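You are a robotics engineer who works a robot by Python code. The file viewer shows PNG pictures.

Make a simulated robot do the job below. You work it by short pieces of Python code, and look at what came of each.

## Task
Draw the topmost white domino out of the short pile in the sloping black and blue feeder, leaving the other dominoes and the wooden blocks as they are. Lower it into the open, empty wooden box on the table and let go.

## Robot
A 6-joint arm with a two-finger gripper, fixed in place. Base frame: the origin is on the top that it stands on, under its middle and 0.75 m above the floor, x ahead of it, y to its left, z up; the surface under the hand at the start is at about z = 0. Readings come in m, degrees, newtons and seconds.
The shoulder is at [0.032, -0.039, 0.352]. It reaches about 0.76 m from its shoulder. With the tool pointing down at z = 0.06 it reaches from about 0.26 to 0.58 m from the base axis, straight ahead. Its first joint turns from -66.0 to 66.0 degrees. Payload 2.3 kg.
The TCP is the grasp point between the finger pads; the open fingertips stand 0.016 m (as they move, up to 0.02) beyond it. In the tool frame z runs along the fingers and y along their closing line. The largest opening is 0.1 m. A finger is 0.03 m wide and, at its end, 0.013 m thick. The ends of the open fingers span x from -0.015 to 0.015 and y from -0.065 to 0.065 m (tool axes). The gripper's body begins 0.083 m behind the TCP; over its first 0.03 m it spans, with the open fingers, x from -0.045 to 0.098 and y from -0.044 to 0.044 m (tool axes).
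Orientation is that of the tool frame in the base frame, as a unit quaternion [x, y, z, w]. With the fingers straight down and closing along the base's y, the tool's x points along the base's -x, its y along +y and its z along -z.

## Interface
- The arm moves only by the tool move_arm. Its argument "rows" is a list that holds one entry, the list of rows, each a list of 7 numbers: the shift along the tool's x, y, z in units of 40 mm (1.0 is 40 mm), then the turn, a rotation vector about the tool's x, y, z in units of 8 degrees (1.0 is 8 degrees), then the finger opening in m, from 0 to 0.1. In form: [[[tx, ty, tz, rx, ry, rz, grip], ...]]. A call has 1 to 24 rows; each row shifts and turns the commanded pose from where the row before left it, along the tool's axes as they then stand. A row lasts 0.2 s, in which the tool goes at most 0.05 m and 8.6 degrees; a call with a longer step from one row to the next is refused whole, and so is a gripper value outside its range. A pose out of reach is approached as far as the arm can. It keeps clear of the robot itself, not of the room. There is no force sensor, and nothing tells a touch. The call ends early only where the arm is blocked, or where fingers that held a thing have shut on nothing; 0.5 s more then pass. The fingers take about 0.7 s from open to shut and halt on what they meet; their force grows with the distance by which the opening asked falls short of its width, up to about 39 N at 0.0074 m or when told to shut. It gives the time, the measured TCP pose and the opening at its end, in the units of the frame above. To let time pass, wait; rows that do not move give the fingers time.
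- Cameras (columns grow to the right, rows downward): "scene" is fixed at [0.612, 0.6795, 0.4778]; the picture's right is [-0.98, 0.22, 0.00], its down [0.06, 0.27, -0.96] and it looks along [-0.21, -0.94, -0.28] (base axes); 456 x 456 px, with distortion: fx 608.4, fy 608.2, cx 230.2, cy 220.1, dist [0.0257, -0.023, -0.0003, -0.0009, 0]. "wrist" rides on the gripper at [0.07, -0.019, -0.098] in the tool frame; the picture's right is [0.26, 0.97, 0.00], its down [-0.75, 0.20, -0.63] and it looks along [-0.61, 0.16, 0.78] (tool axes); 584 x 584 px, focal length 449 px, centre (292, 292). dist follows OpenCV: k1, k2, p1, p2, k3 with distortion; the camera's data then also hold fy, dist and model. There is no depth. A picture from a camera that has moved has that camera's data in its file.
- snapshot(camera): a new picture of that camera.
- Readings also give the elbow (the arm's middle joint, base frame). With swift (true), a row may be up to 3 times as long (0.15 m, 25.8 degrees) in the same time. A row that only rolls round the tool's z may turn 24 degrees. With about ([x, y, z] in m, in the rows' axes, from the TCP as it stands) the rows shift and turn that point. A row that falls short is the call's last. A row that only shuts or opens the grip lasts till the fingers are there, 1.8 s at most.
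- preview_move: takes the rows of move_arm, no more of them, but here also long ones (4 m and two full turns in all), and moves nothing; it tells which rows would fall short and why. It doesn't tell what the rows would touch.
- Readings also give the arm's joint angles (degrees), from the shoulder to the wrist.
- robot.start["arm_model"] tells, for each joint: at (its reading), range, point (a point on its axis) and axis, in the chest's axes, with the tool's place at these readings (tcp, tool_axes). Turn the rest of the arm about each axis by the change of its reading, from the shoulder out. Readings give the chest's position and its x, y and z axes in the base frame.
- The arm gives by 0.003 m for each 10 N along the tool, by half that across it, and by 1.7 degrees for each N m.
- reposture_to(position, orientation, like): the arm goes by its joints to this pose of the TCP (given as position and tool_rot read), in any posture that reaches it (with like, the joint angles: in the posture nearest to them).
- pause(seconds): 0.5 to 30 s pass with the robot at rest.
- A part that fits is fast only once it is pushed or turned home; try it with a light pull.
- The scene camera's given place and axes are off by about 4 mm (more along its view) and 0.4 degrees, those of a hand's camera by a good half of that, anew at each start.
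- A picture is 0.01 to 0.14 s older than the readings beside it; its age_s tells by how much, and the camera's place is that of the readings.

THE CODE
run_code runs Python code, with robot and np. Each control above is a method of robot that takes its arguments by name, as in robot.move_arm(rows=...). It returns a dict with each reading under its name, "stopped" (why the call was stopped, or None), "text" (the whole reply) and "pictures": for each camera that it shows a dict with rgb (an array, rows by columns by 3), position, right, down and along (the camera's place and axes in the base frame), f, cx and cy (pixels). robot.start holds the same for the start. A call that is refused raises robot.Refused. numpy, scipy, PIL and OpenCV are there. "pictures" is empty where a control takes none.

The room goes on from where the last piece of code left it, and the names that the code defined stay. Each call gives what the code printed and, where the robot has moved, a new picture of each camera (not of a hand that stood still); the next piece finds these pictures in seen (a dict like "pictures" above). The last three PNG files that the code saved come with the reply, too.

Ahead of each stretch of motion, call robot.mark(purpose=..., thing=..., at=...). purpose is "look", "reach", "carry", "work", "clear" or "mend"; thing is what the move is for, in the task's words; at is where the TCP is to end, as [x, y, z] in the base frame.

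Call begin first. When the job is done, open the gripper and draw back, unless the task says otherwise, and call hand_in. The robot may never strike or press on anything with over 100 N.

Request:
begin()

```text
The code runs in /workdir/runs/start0.
time: 0.0
position: [0.2209, -0.2704, 0.3865]
tool_rot: [-0.001, 1.0, -0.001, 0.0]
gripper_width: 0.0998
joint angles: [50.8, 6.4, 0.0, 100.2, 0.0, 73.3, -50.8]
elbow: [0.0718, -0.0819, 0.6453]
chest position: [0.0006, -0.0007, 0.3526]
chest axes: [[1.0, 0.0002, 0.0], [-0.0002, 1.0, 0.0], [0.0, 0.0, 1.0]]
at 0 s; pictures: scene, wrist
```

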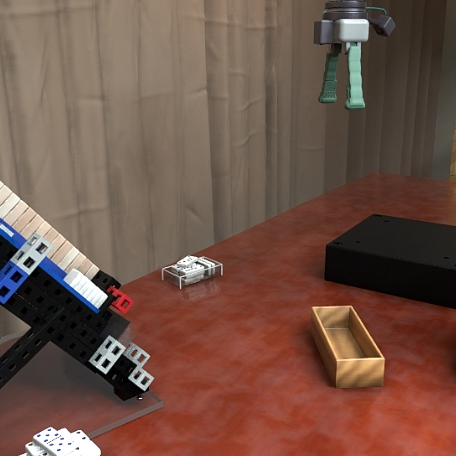

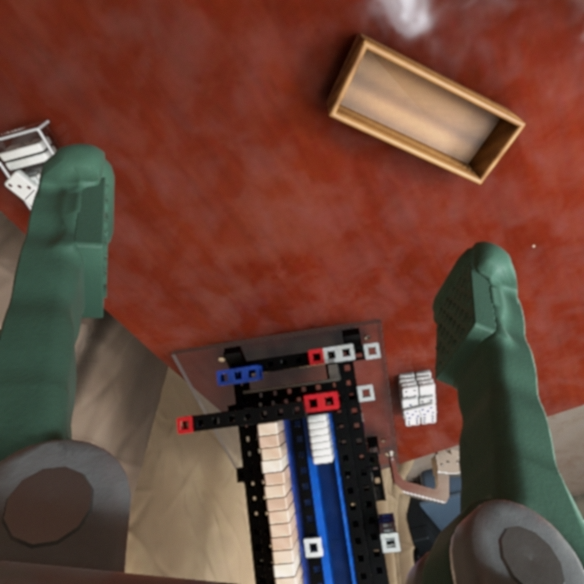

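```python
from PIL import Image
import cv2, json
s=robot.start
print(s.keys())
print(s['text'])
print(s['arm_model'])
for k,p in s['pictures'].items():
    print(k,{a:(b if a!='rgb' else b.shape) for a,b in p.items()})
def crop(p,box,scale,name):
    im=Image.fromarray(p['rgb'] if isinstance(p,dict) else p).crop(box)
    im=im.resize((im.width*scale,im.height*scale),Image.BICUBIC)
    im.save(name)
S0=s['pictures']['scene'];W0=s['pictures']['wrist']
crop(S0,(0,190,190,420),5,'a.png')
crop(W0,(220,330,420,584),4,'b.png')
```

```text
dict_keys(['stopped', 'text', 'time', 'position', 'tool_rot', 'gripper_width', 'joint angles', 'elbow', 'chest position', 'chest axes', 'pictures', 'arm_model'])
time: 0.0
position: [0.2209, -0.2704, 0.3865]
tool_rot: [-0.001, 1.0, -0.001, 0.0]
gripper_width: 0.0998
joint angles: [50.8, 6.4, 0.0, 100.2, 0.0, 73.3, -50.8]
elbow: [0.0718, -0.0819, 0.6453]
chest position: [0.0006, -0.0007, 0.3526]
chest axes: [[1.0, 0.0002, 0.0], [-0.0002, 1.0, 0.0], [0.0, 0.0, 1.0]]
{'at': [50.77, 6.39, 0.0, 100.17, -0.03, 73.35, -50.81], 'range': [[-64.0, 64.0], [-84.0, 118.0], [0.0, 0.0], [2.0, 147.0], [-164.0, 164.0], [-115.0, 115.0], [-172.0, 172.0]], 'point': [[0.0, 0.0, -0.112], [0.0316, -0.0387, 0.0], [0.0379, -0.0464, 0.0886], [0.0689, -0.0844, 0.2923], [0.1207, -0.1479, 0.2951], [0.2209, -0.2706, 0.248], [0.221, -0.2707, 0.185]], 'axis': [[0.0, 0.0, -1.0], [0.7746, 0.6324, 0.0], [0.0, 0.0, 0.0], [0.7746, 0.6324, 0.0], [0.6062, -0.7425, -0.285], [0.7745, 0.6325, -0.0004], [0.0007, -0.0015, -1.0]], 'slides': [False, False, False, False, False, False, False], 'tcp': [0.2211, -0.2709, 0.035], 'tool_axes': [[-1.0, -0.0008, -0.0007], [-0.0008, 1.0, -0.0016], [0.0007, -0.0015, -1.0]]}
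scene {'position': array([0.612 , 0.6795, 0.4778]), 'right': array([-0.9765,  0.2156,  0.    ]), 'down': array([ 0.06  ,  0.272 , -0.9604]), 'along': array([-0.2071, -0.9378, -0.2785]), 'f': 608.4, 'cx': 230.2, 'cy': 220.1, 'fy': 608.2, 'dist': array([ 0.0257, -0.023 , -0.0003, -0.0009,  0.    ]), 'model': 'radial', 'age_s': 0.109, 'rgb': (456, 456, 3)}
wrist {'position': array([ 0.151 , -0.2904,  0.4861]), 'right': array([-0.2589,  0.9659, -0.003 ]), 'down': array([0.7504, 0.203 , 0.629 ]), 'along': array([ 0.6082,  0.1607, -0.7774]), 'f': 448.7, 'cx': 292.0, 'cy': 292.0, 'age_s': 0.04, 'rgb': (584, 584, 3)}
at 0 s; pictures: a.png, b.png
```

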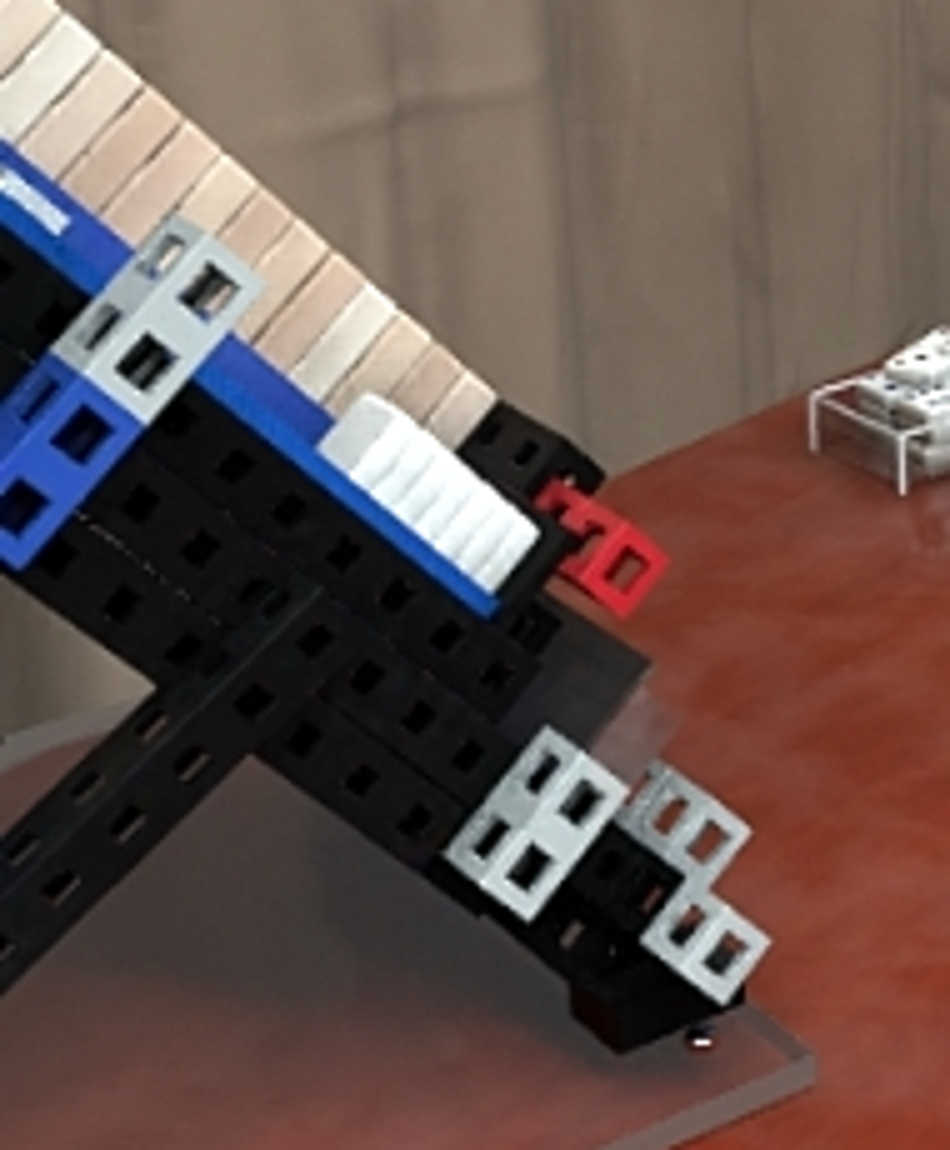

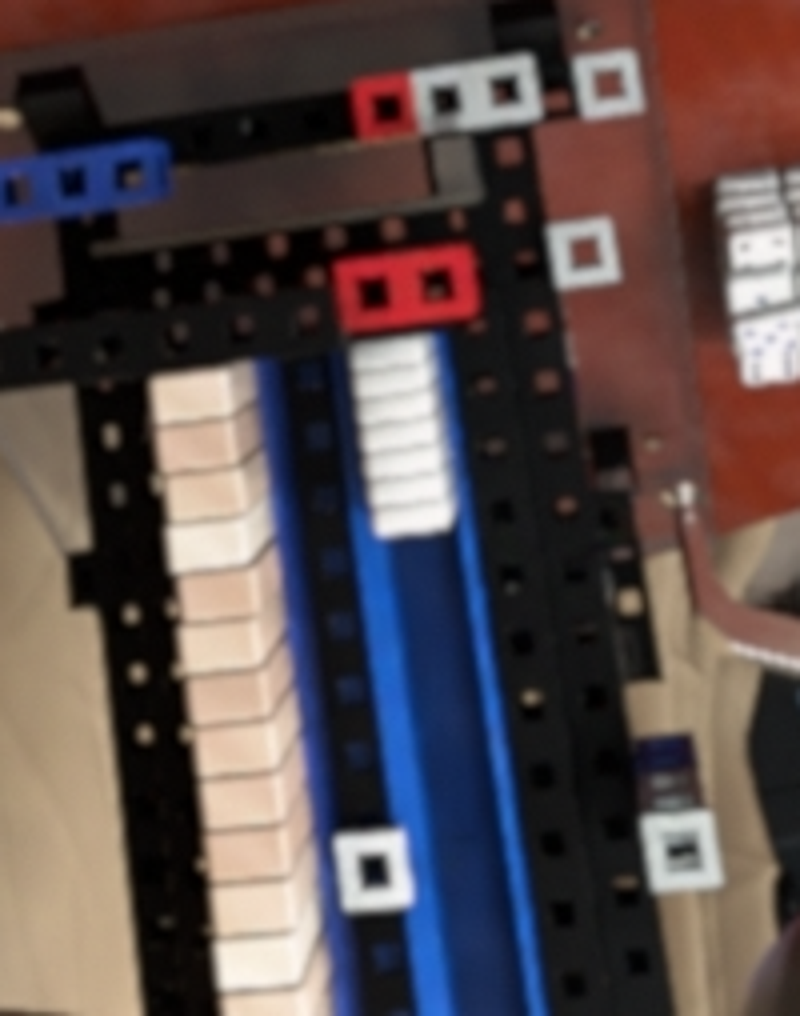

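```python
from PIL import ImageDraw
def cropg(p,box,scale,name,step=10,gamma=1.0,pts=None):
    a=p['rgb'] if isinstance(p,dict) else p
    a=(255*(a/255.)**gamma).astype(np.uint8)
    im=Image.fromarray(a).crop(box)
    im=im.resize((im.width*scale,im.height*scale),Image.BICUBIC)
    d=ImageDraw.Draw(im)
    for x in range((box[0]//step+1)*step,box[2],step):
        X=(x-box[0]+0.5)*scale
        d.line([(X,0),(X,8)],fill=(255,255,0)); d.text((X+2,8),str(x),fill=(255,255,0))
    for y in range((box[1]//step+1)*step,box[3],step):
        Y=(y-box[1]+0.5)*scale
        d.line([(0,Y),(8,Y)],fill=(255,255,0)); d.text((10,Y-4),str(y),fill=(255,255,0))
    if pts is not None:
        for q in pts:
            X=(q[0]-box[0]+0.5)*scale;Y=(q[1]-box[1]+0.5)*scale
            d.ellipse([X-2,Y-2,X+2,Y+2],fill=(0,255,0))
    im.save(name)
cropg(S0,(55,255,145,330),12,'a.png',gamma=1.5)
cropg(W0,(290,385,360,475),12,'b.png',gamma=1.5)
```

```text
at 0 s; pictures: a.png, b.png
```

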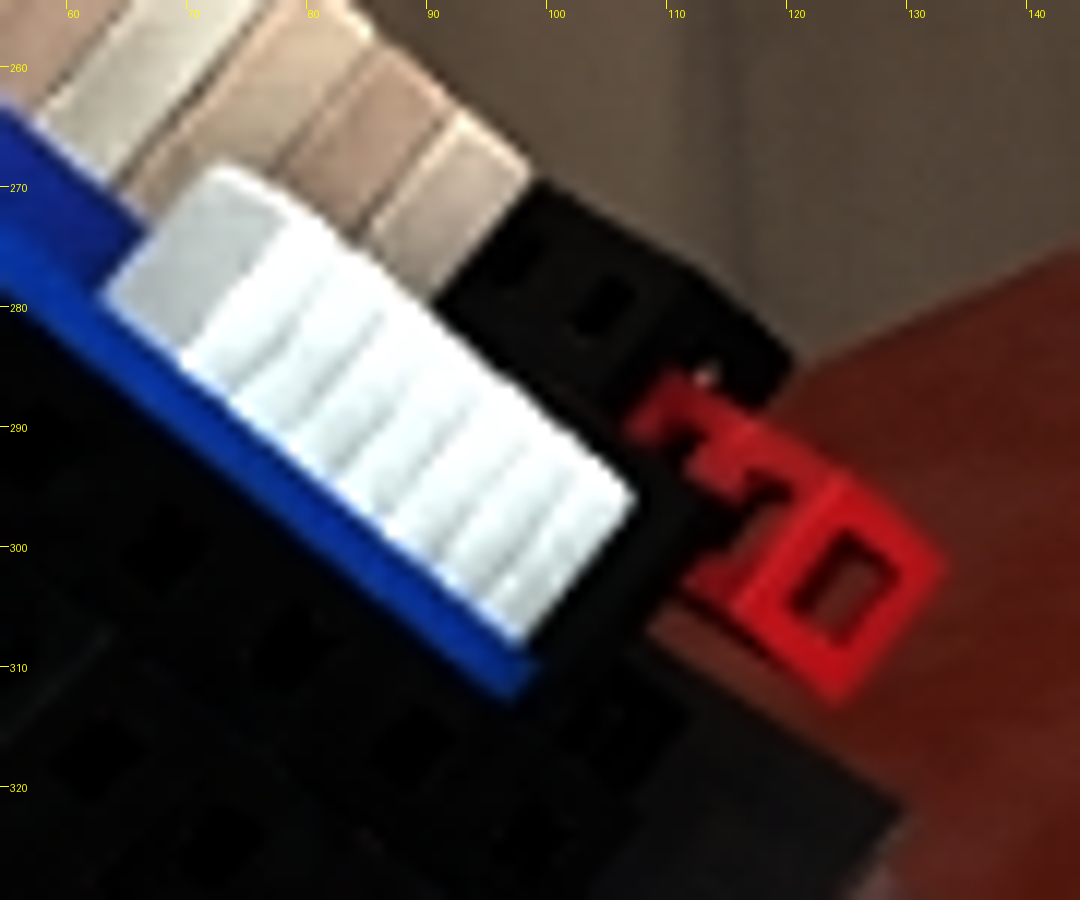

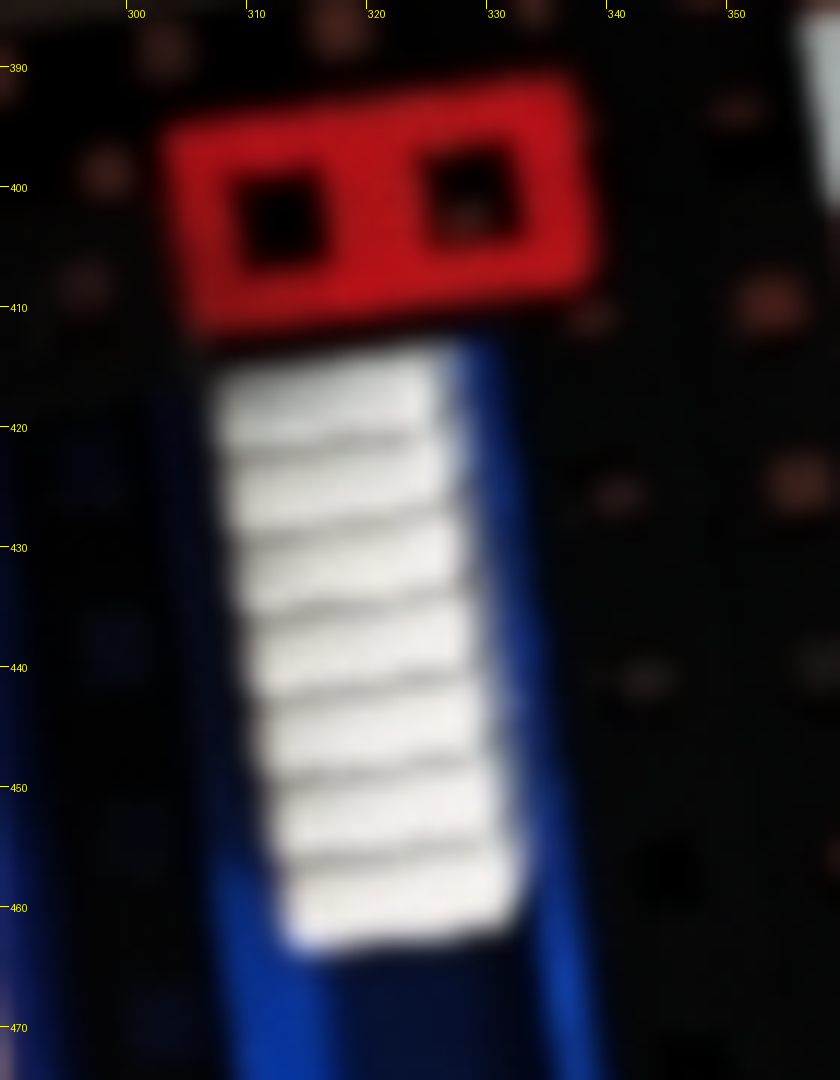

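```python
from scipy.spatial.transform import Rotation as Rot
np.set_printoptions(precision=4,suppress=True)
def Kof(p): return np.array([[p['f'],0,p['cx']],[0,p.get('fy',p['f']),p['cy']],[0,0,1.]])
def Rof(p): return np.array([p['right'],p['down'],p['along']],float)
def ray(p,uv):
    d=np.array(p.get('dist',np.zeros(5)),float)
    n=cv2.undistortPoints(np.array([[uv]],float),Kof(p),d)[0,0]
    v=Rof(p).T@np.array([n[0],n[1],1]); return np.array(p['position'],float),v/np.linalg.norm(v)
def proj(p,X):
    X=np.atleast_2d(X)
    c=(X-p['position'])@Rof(p).T
    d=np.array(p.get('dist',np.zeros(5)),float)
    return cv2.projectPoints(c,np.zeros(3),np.zeros(3),Kof(p),d)[0][:,0]
def tri(*obs):
    A=np.zeros((3,3));b=np.zeros(3);rs=[ray(p,uv) for p,uv in obs]
    for o,v in rs:
        M=np.eye(3)-np.outer(v,v);A+=M;b+=M@o
    X=np.linalg.solve(A,b)
    return X,[round(float(np.linalg.norm(np.cross(X-o,v))),4) for o,v in rs]
def onz(p,uv,z):
    o,v=ray(p,uv);return o+v*(z-o[2])/v[2]
pairs={'dom top near':((79,272),(332,461.5)),'dom top far':((72,267.5),(313.5,464)),
'dom low near':((107.5,295.5),(326.5,413)),
'red up near':((124.5,293.5),(339.5,408.5)),'red low near':((133.5,301.5),(337.5,390.3)),'red up far':((110.5,285),(305,412.5)),
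'grey a':((36.8,232.5),(401,551.5)),'grey b':((52.3,244.5),(398.5,532)),
'box1':((312,307),(329,113)),'box2':((351.5,306),(361,34)),'box3':((384.5,358),(525,124)),'box4':((336,360.5),(480,184))}
for k,(a,b) in pairs.items(): print(k,*tri((S0,a),(W0,b)))
cropg(S0,(0,220,70,310),12,'a.png')
cropg(S0,(295,290,400,400),8,'b.png')
cropg(W0,(315,20,540,200),5,'c.png',step=20)
```

```text
dom top near [ 0.6433 -0.1082  0.1826] [0.0023, 0.0023]
dom top far [ 0.6534 -0.1291  0.1828] [0.0016, 0.0016]
dom low near [ 0.6076 -0.1246  0.1383] [0.0028, 0.0028]
red up near [ 0.5852 -0.1147  0.1442] [0.0017, 0.0017]
red low near [ 0.5725 -0.1207  0.1278] [0.0025, 0.0025]
red up far [ 0.6037 -0.1535  0.1436] [0.0008, 0.0008]
grey a [ 0.6817 -0.0147  0.2666] [0.0048, 0.0048]
grey b [ 0.6668 -0.0211  0.25  ] [0.0039, 0.0039]
box1 [ 0.272  -0.2219  0.0478] [0.0016, 0.0016]
box2 [ 0.2027 -0.2154  0.0455] [0.0014, 0.0014]
box3 [ 0.2319 -0.0352  0.047 ] [0.0029, 0.0029]
box4 [ 0.3002 -0.0452  0.046 ] [0.002, 0.002]
at 0 s; pictures: a.png, b.png, c.png
```

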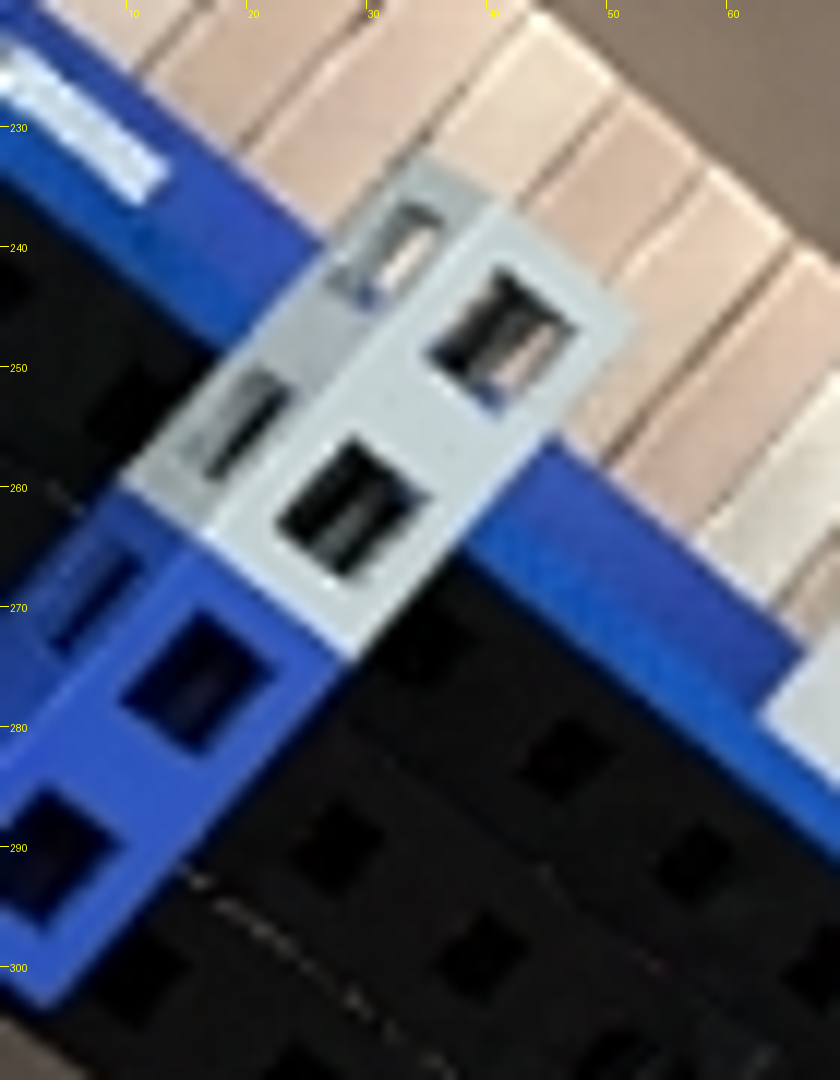

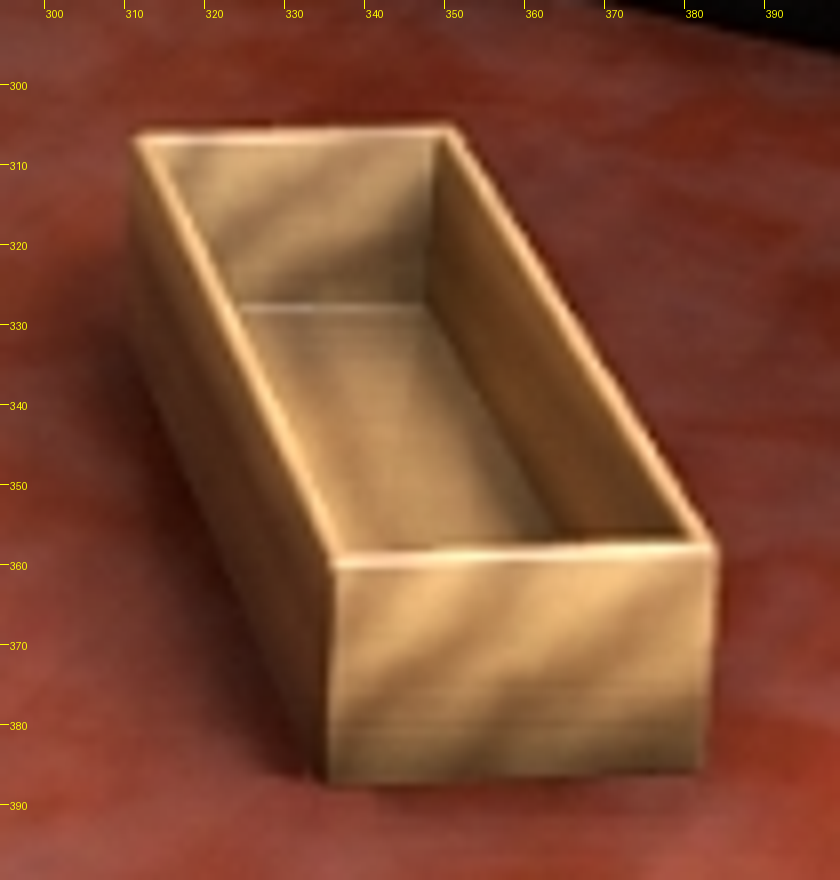

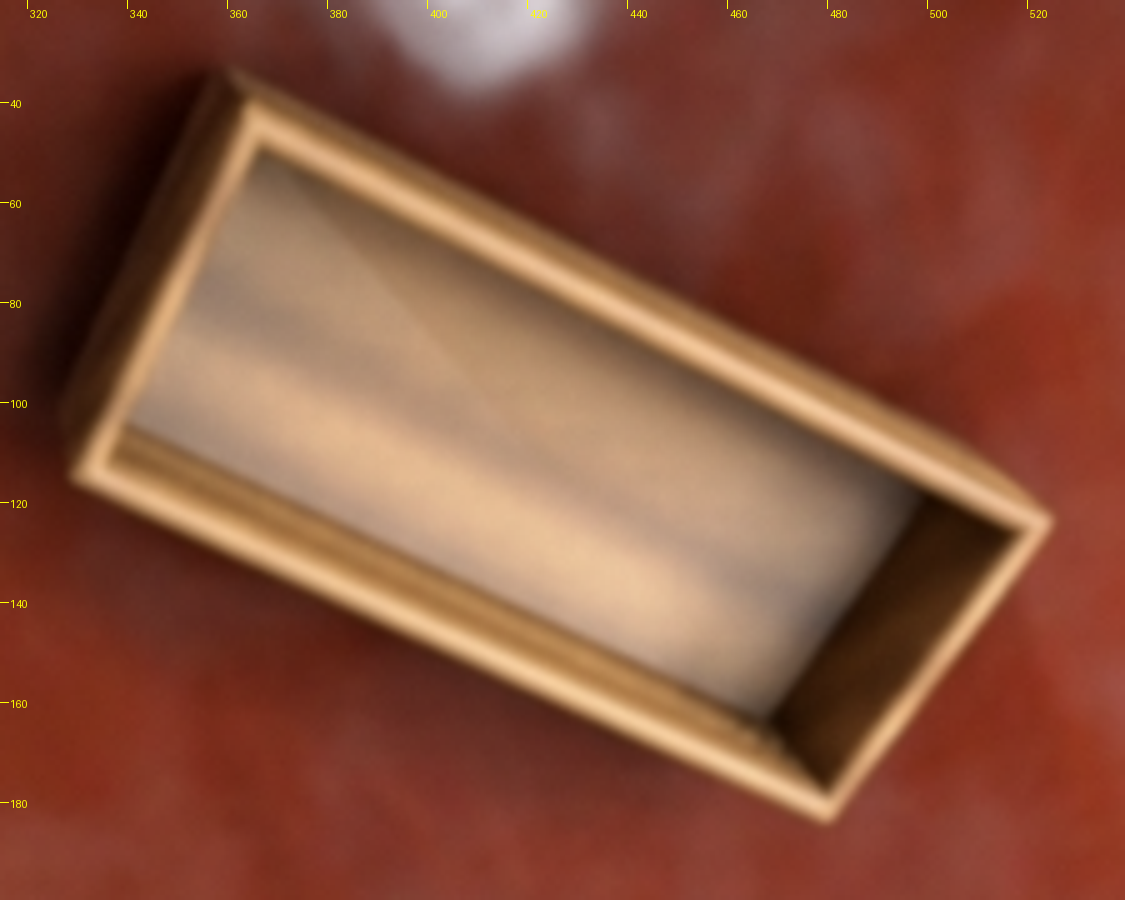

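```python
cropg(S0,(305,0,400,120),9,'a.png')
cropg(W0,(0,130,160,350),5,'b.png',step=20,gamma=0.7)
cropg(W0,(410,230,570,420),5,'c.png',step=20,gamma=0.7)
```

```text
at 0 s; pictures: a.png, b.png, c.png
```

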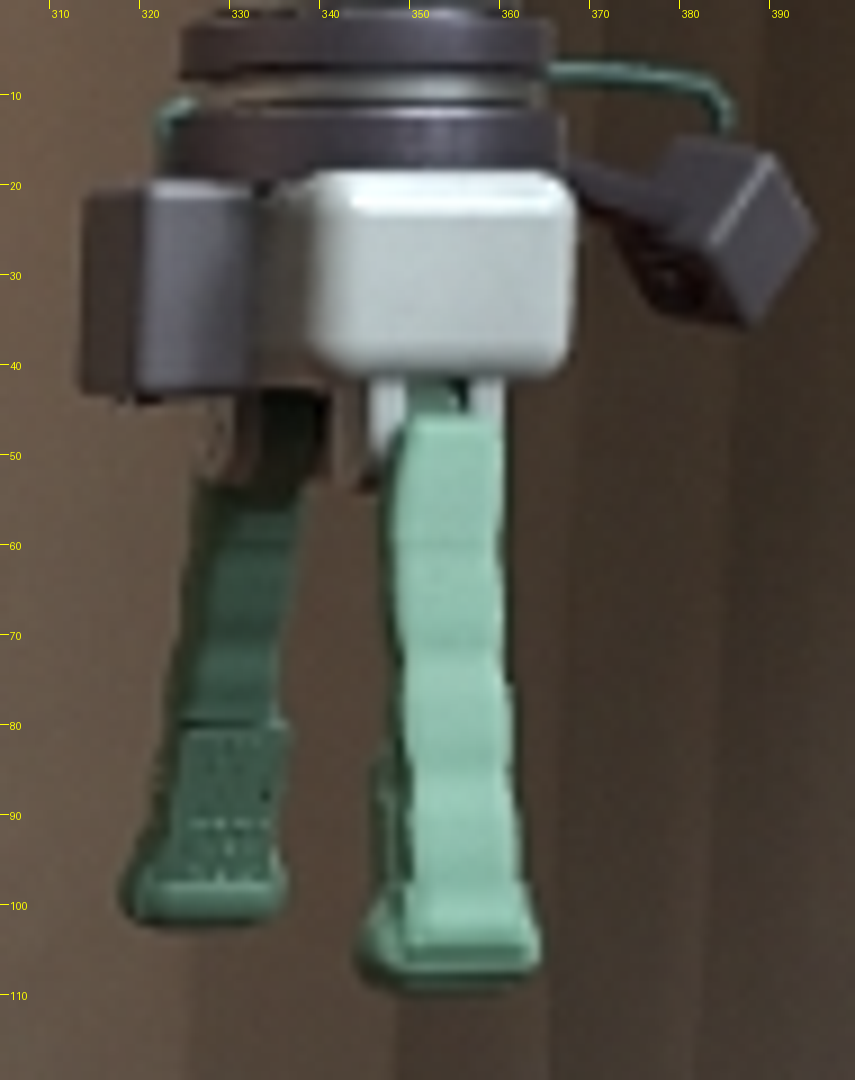

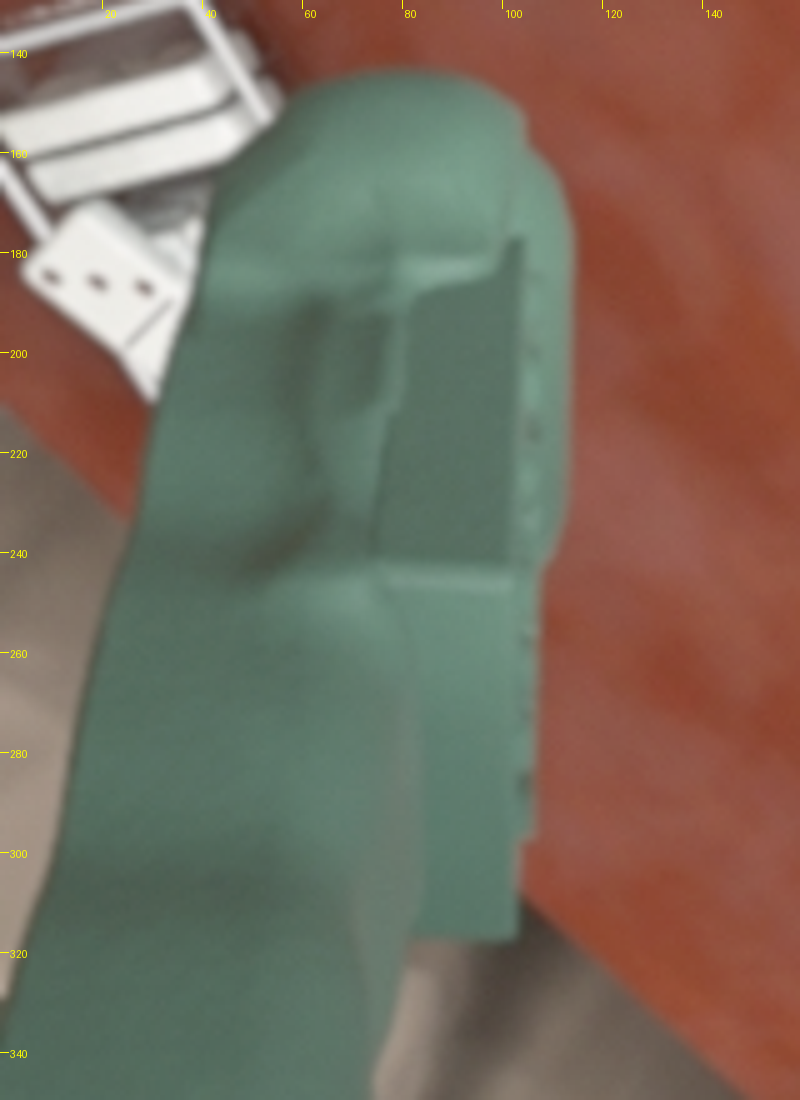

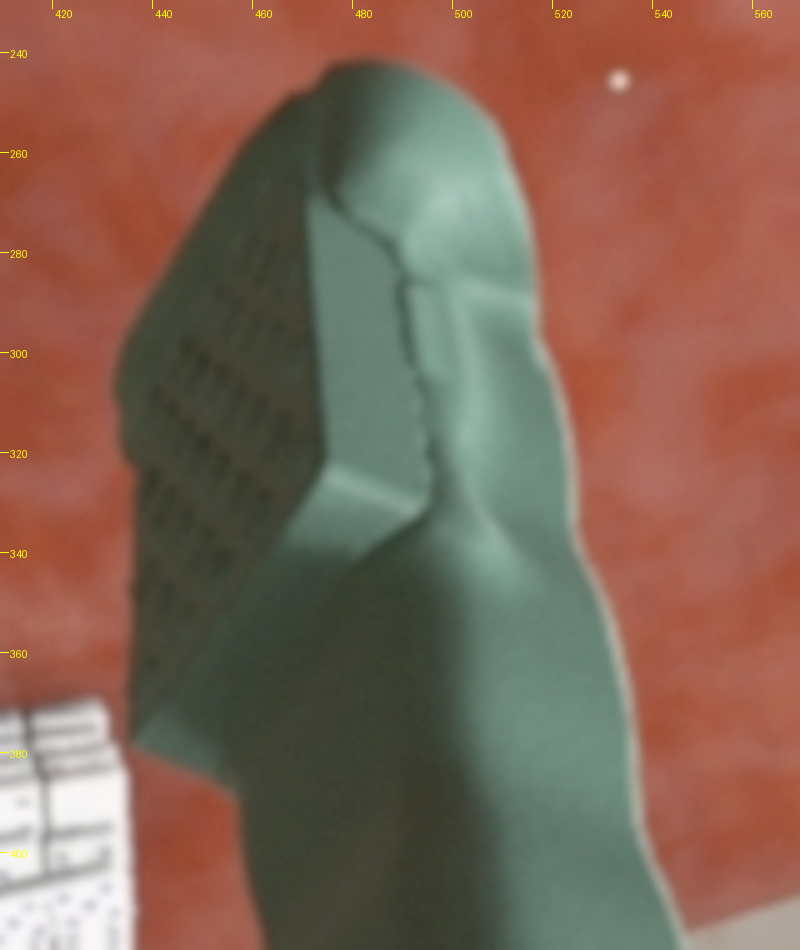

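```python
def pose(r): return np.array(r['position'],float),Rot.from_quat(r['tool_rot']).as_matrix()
P0,R0=pose(s)
print(P0,s['tool_rot'])
def onplane(p,uv,X0,n):
    o,v=ray(p,uv);return o+v*((X0-o)@n)/(v@n)
def tool_on_y(p,r,uv,y):
    P,R=pose(r);X=onplane(p,uv,P+R[:,1]*y,R[:,1]);return R.T@(X-P)
def tool_ray(p,r,uv):
    P,R=pose(r);o,v=ray(p,uv);return R.T@(o-P),R.T@v
def sym(p,r,uvL,uvR):
    # mirror triangulation, left finger y<0
    o1,v1=tool_ray(p,r,uvL);o2,v2=tool_ray(p,r,uvR);m=np.array([1,-1,1]);o1=o1*m;v1=v1*m
    A=np.zeros((3,3));b=np.zeros(3)
    for o,v in((o1,v1),(o2,v2)):
        M=np.eye(3)-np.outer(v,v);A+=M;b+=M@o
    X=np.linalg.solve(A,b);return X,np.linalg.norm(np.cross(X-o1,v1))
print('pad top near',sym(W0,s,(102,243),(475,322)))
print('pad top far',sym(W0,s,(103,317.5),(436.5,378)))
print('pad low near',sym(W0,s,(104,177),(471,268)))
print('tip',sym(W0,s,(80,144),(488,242)))
for uv in [(475,322),(436.5,378),(471,268),(472,248),(460,254),(433,300),(433,315),(437,325)]:
    print(uv,tool_on_y(W0,s,uv,0.05),tool_on_y(W0,s,uv,0.045))
for uv in [(324.5,80),(336.5,80),(322,97),(335,97),(318,99),(336.5,98.5),(327,102.5)]:
    print('S',uv,tool_on_y(S0,s,uv,-0.05))
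```

```text
[ 0.2209 -0.2704  0.3865] [-0.001, 1.0, -0.001, 0.0]
pad top near (array([ 0.0033,  0.0483, -0.011 ]), np.float64(5.7353624116696046e-05))
pad top far (array([-0.0188,  0.0475, -0.0128]), np.float64(0.00016543314386900337))
pad low near (array([0.0037, 0.0569, 0.0173]), np.float64(0.0008084859791928699))
tip (array([0.0035, 0.07  , 0.0365]), np.float64(0.00020104438863762514))
(475, 322) [ 0.0017  0.05   -0.0089] [ 0.0066  0.045  -0.0154]
(436.5, 378) [-0.0219  0.05   -0.0095] [-0.0154  0.045  -0.0159]
(471, 268) [0.009  0.05   0.0065] [ 0.0134  0.045  -0.0011]
(472, 248) [0.0128 0.05   0.0116] [0.0168 0.045  0.0036]
(460, 254) [0.0078 0.05   0.0155] [0.0122 0.045  0.0073]
(433, 300) [-0.011   0.05    0.0151] [-0.0052  0.045   0.0069]
(433, 315) [-0.0136  0.05    0.0103] [-0.0076  0.045   0.0025]
(437, 325) [-0.0134  0.05    0.0054] [-0.0075  0.045  -0.0021]
S (324.5, 80) [-0.0063 -0.05   -0.0316]
S (336.5, 80) [ 0.0154 -0.05   -0.0313]
S (322, 97) [-0.0095 -0.05   -0.0033]
S (335, 97) [ 0.0142 -0.05   -0.0029]
S (318, 99) [-0.0166 -0.05   -0.0001]
S (336.5, 98.5) [ 0.0171 -0.05   -0.0003]
S (327, 102.5) [ 0.0001 -0.05    0.0061]
at 0 s; pictures: none, as the robot has not moved
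```

```python
def plane_n(p,a,b):
    n=np.cross(ray(p,a)[1],ray(p,b)[1]);return n/np.linalg.norm(n)
ns=[plane_n(S0,(0,181),(99,269)),plane_n(S0,(0,234.5),(96.5,313)),plane_n(W0,(257.3,424),(275,583)),plane_n(W0,(331,413),(357,583))]
u=np.linalg.svd(np.array(ns))[2][-1];u*=np.sign(u[2])
print(u,np.array(ns)@u,'az',np.degrees(np.arctan2(u[1],u[0])),'slope',np.degrees(np.arcsin(u[2])))
n1=plane_n(W0,(185,425),(328.7,401));w=np.cross(n1,[0,0,1]);w/=np.linalg.norm(w);print(w,np.degrees(np.arctan(-w[0]/w[1])))
cropg(S0,(0,170,130,330),7,'a.png',gamma=0.7)
cropg(W0,(160,310,440,584),4,'b.png',step=20,gamma=0.6)
```

```text
[0.579  0.2969 0.7593] [ 0.0003 -0.0011 -0.0054  0.0053] az 27.146490035802213 slope 49.40517577377706
[ 0.5059 -0.8626  0.    ] 30.38963866824593
at 0 s; pictures: a.png, b.png
```

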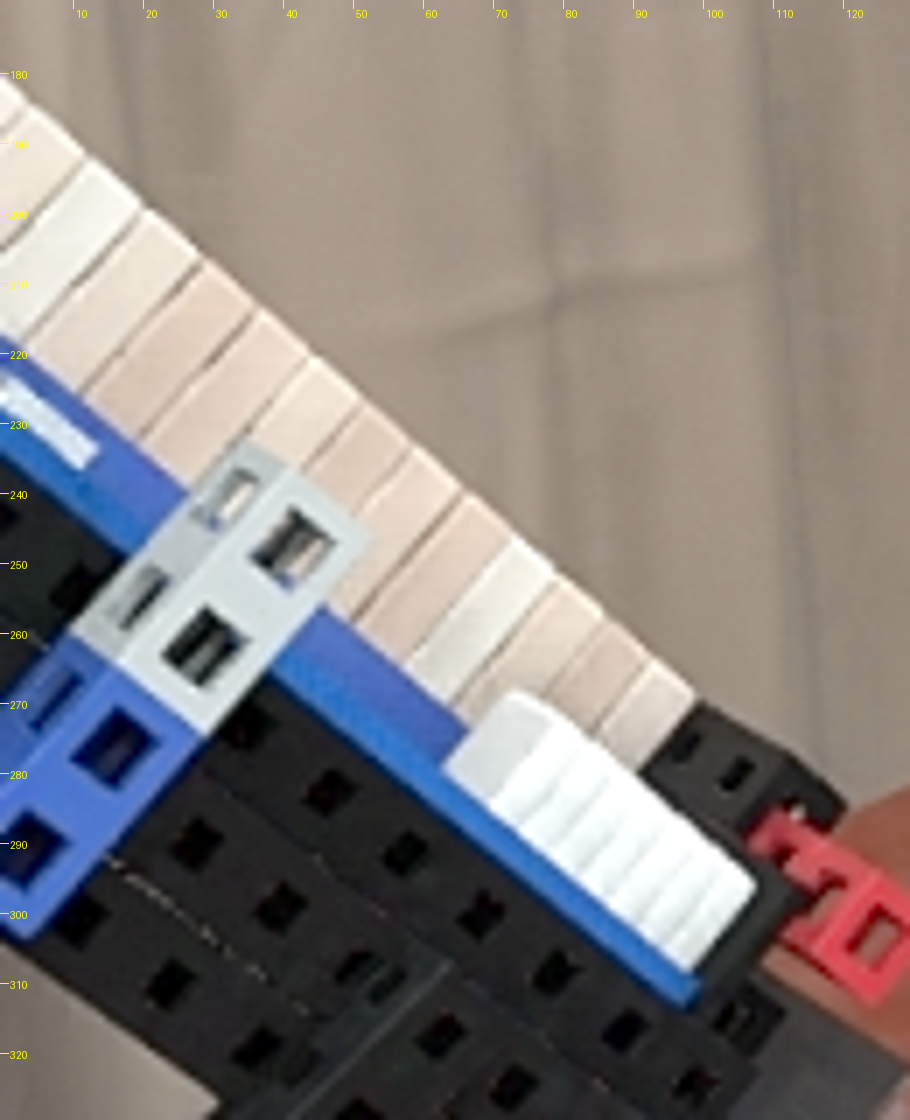

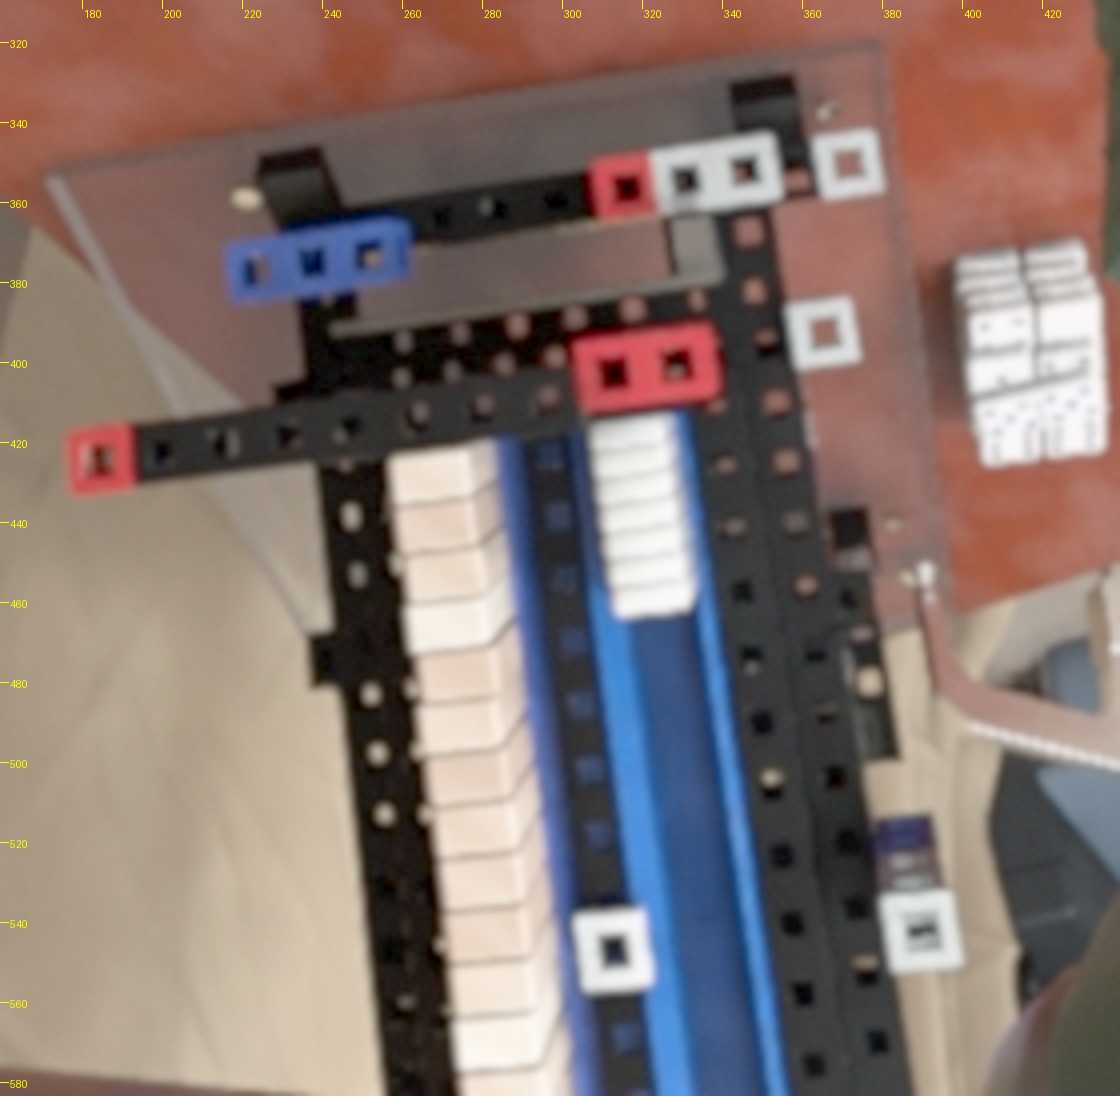

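```python
def frame(az,sl):
    a,b=np.radians(az),np.radians(sl)
    u=np.array([np.cos(a)*np.cos(b),np.sin(a)*np.cos(b),np.sin(b)]);w=np.array([-np.sin(a),np.cos(a),0]);n=np.cross(u,w)
    return np.array([u,w,n]).T
F=frame(28,49.7);u,w,n=F.T
O=np.array([0.648,-0.119,0.183])
def edge(p1,uv1,p2,uv2):
    # line along u seen in two pictures -> (w,n)
    A=[];b=[]
    for p,uv in((p1,uv1),(p2,uv2)):
        o,v=ray(p,uv);m=np.cross(v,u);m/=np.linalg.norm(m);A.append([m@w,m@n]);b.append(m@(o-O))
    return np.linalg.solve(A,b)
print('dom top near edge',edge(S0,(93,284),W0,(329,437)))
print('wood top near edge',edge(S0,(66,241.5),W0,(281,472)))
print('near blue wall top',edge(S0,(80,293.5),W0,(337.5,470)))
print('wood blue wall top',edge(S0,(55,263.5),W0,(292,460)))
print('grey mid brick',F.T@(tri((S0,(13.5,233.5)),(W0,(321,536)))[0]-O))
print('grey side brick',F.T@(tri((S0,(52.3,245.7)),(W0,(398.5,532)))[0]-O))
print('red',F.T@(tri((S0,(124.5,293.5)),(W0,(339.5,408.5)))[0]-O))

def rows_through(P,R,poses,grips):
    rows=[]
    for (Q,S),g in zip(poses,grips):
        t=R.T@(Q-P)/0.04; r=np.degrees(Rot.from_matrix(R.T@S).as_rotvec())/8
        rows.append([*map(float,t),*map(float,r),float(g)]);P,R=Q,S
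    return rows
def ease(N):
    t=np.arange(1,N+1)/N;return 0.5*(t+(3*t**2-2*t**3))
def line(P,R,Q,S,N,e=True):
    rv=Rot.from_matrix(R.T@S).as_rotvec()
    return [(P+(Q-P)*t,R@Rot.from_rotvec(rv*t).as_matrix()) for t in (ease(N) if e else np.arange(1,N+1)/N)]
Rg=np.array([-u,w,-n]).T
for tilt in (0,10,20,-15):
    Rt=Rg@Rot.from_euler('y',tilt,degrees=True).as_matrix()
    Q=O+u*0.007
    print(tilt,Rt[:,2],robot.preview_move(rows=[rows_through(P0,R0,line(P0,R0,Q,Rt,14),[0.04]*14)])['text'])
```

```text
dom top near edge [ 0.014  -0.0007]
wood top near edge [-0.0479  0.0252]
near blue wall top [ 0.016  -0.0214]
wood blue wall top [-0.039  -0.0082]
grey mid brick [ 0.0912 -0.0185 -0.016 ]
grey side brick [ 0.0913  0.0779 -0.0053]
red [-0.0642  0.0333  0.0157]
0 [ 0.6734  0.3581 -0.6468] every row is in reach
10 [ 0.564   0.2999 -0.7694] every row is in reach
20 [ 0.4375  0.2326 -0.8686] every row is in reach
-15 [ 0.7983  0.4244 -0.4274] every row is in reach
at 0 s; pictures: scene, wrist
```

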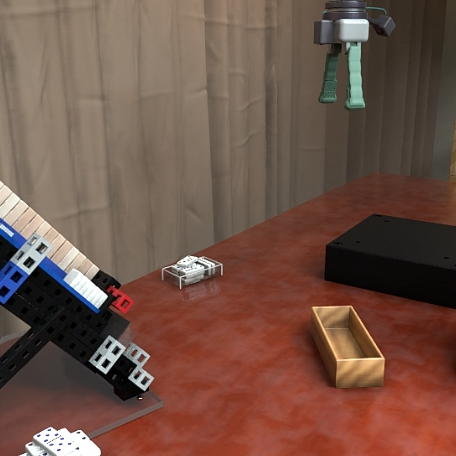

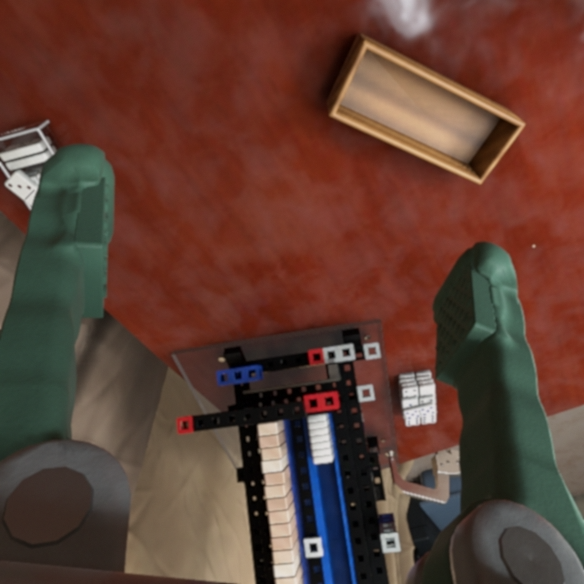

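```python
Q=O+u*0.007+n*0.06
robot.mark(purpose='reach',thing='topmost white domino',at=[float(x) for x in O+u*0.007+n*0.004])
N=13
g=[max(0.038,0.1-0.062*(i+1)/9) for i in range(N)]
r1=robot.move_arm(rows=[rows_through(P0,R0,line(P0,R0,Q,Rg,N),g)])
print(r1['text'],Q,Rot.from_matrix(Rg).as_quat())
Pc,Rc=Q.copy(),Rg.copy()
a=robot.snapshot(camera='wrist');W1=a['pictures']['wrist'];print(a['text'])
S1=robot.snapshot(camera='scene')['pictures']['scene']
```

```text
time: 3.2
position: [0.6101, -0.1406, 0.2281]
tool_rot: [-0.219, 0.881, 0.102, 0.407]
gripper_width: 0.038
joint angles: [24.9, 55.5, 0.0, 73.2, 70.3, 40.1, -105.4]
elbow: [0.2815, -0.1281, 0.4983]
joints allow a turn about the tool's z of: [270.0, -60.0]
chest position: [0.0006, -0.0007, 0.3526]
chest axes: [[1.0, 0.0, 0.0], [0.0, 1.0, 0.0], [0.0, 0.0, 1.0]] [ 0.6116 -0.1384  0.2271] [-0.2195  0.8805  0.1017  0.4078]
taken
at 3 s; pictures: scene, wrist
```

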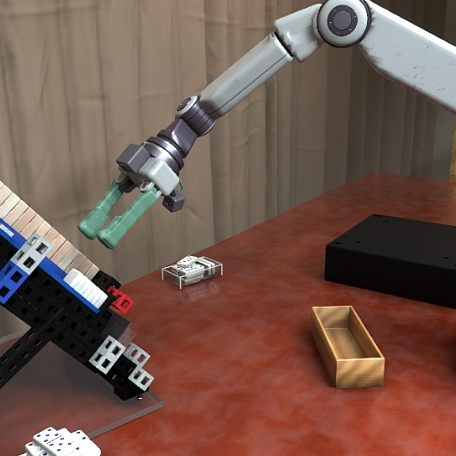

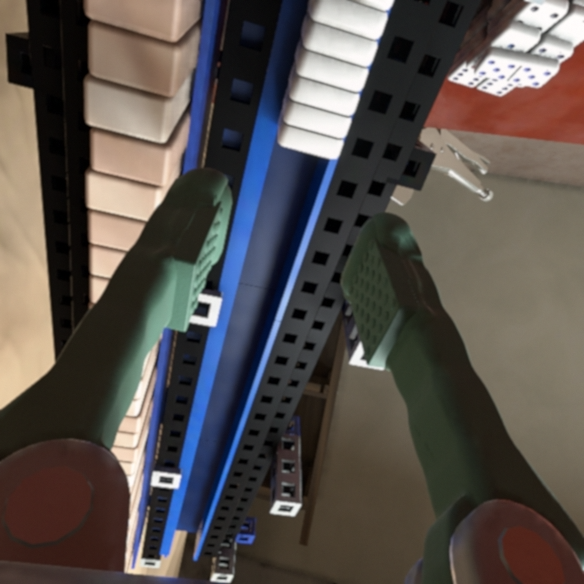

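```python
print({k:v for k,v in W1.items() if k!='rgb'})
cropg(W1,(260,0,410,180),6,'a.png',gamma=1.5)
cropg(W1,(150,150,450,390),4,'b.png',step=20,gamma=0.7)
cropg(S1,(55,190,165,315),9,'c.png',gamma=1.0)
```

```text
{'position': array([ 0.5141, -0.2148,  0.2399]), 'right': array([-0.6004,  0.7753, -0.1961]), 'down': array([-0.0863,  0.181 ,  0.9797]), 'along': array([ 0.795 ,  0.6052, -0.0418]), 'f': 448.7, 'cx': 292.0, 'cy': 292.0, 'age_s': 0.049}
at 3 s; pictures: a.png, b.png, c.png
```

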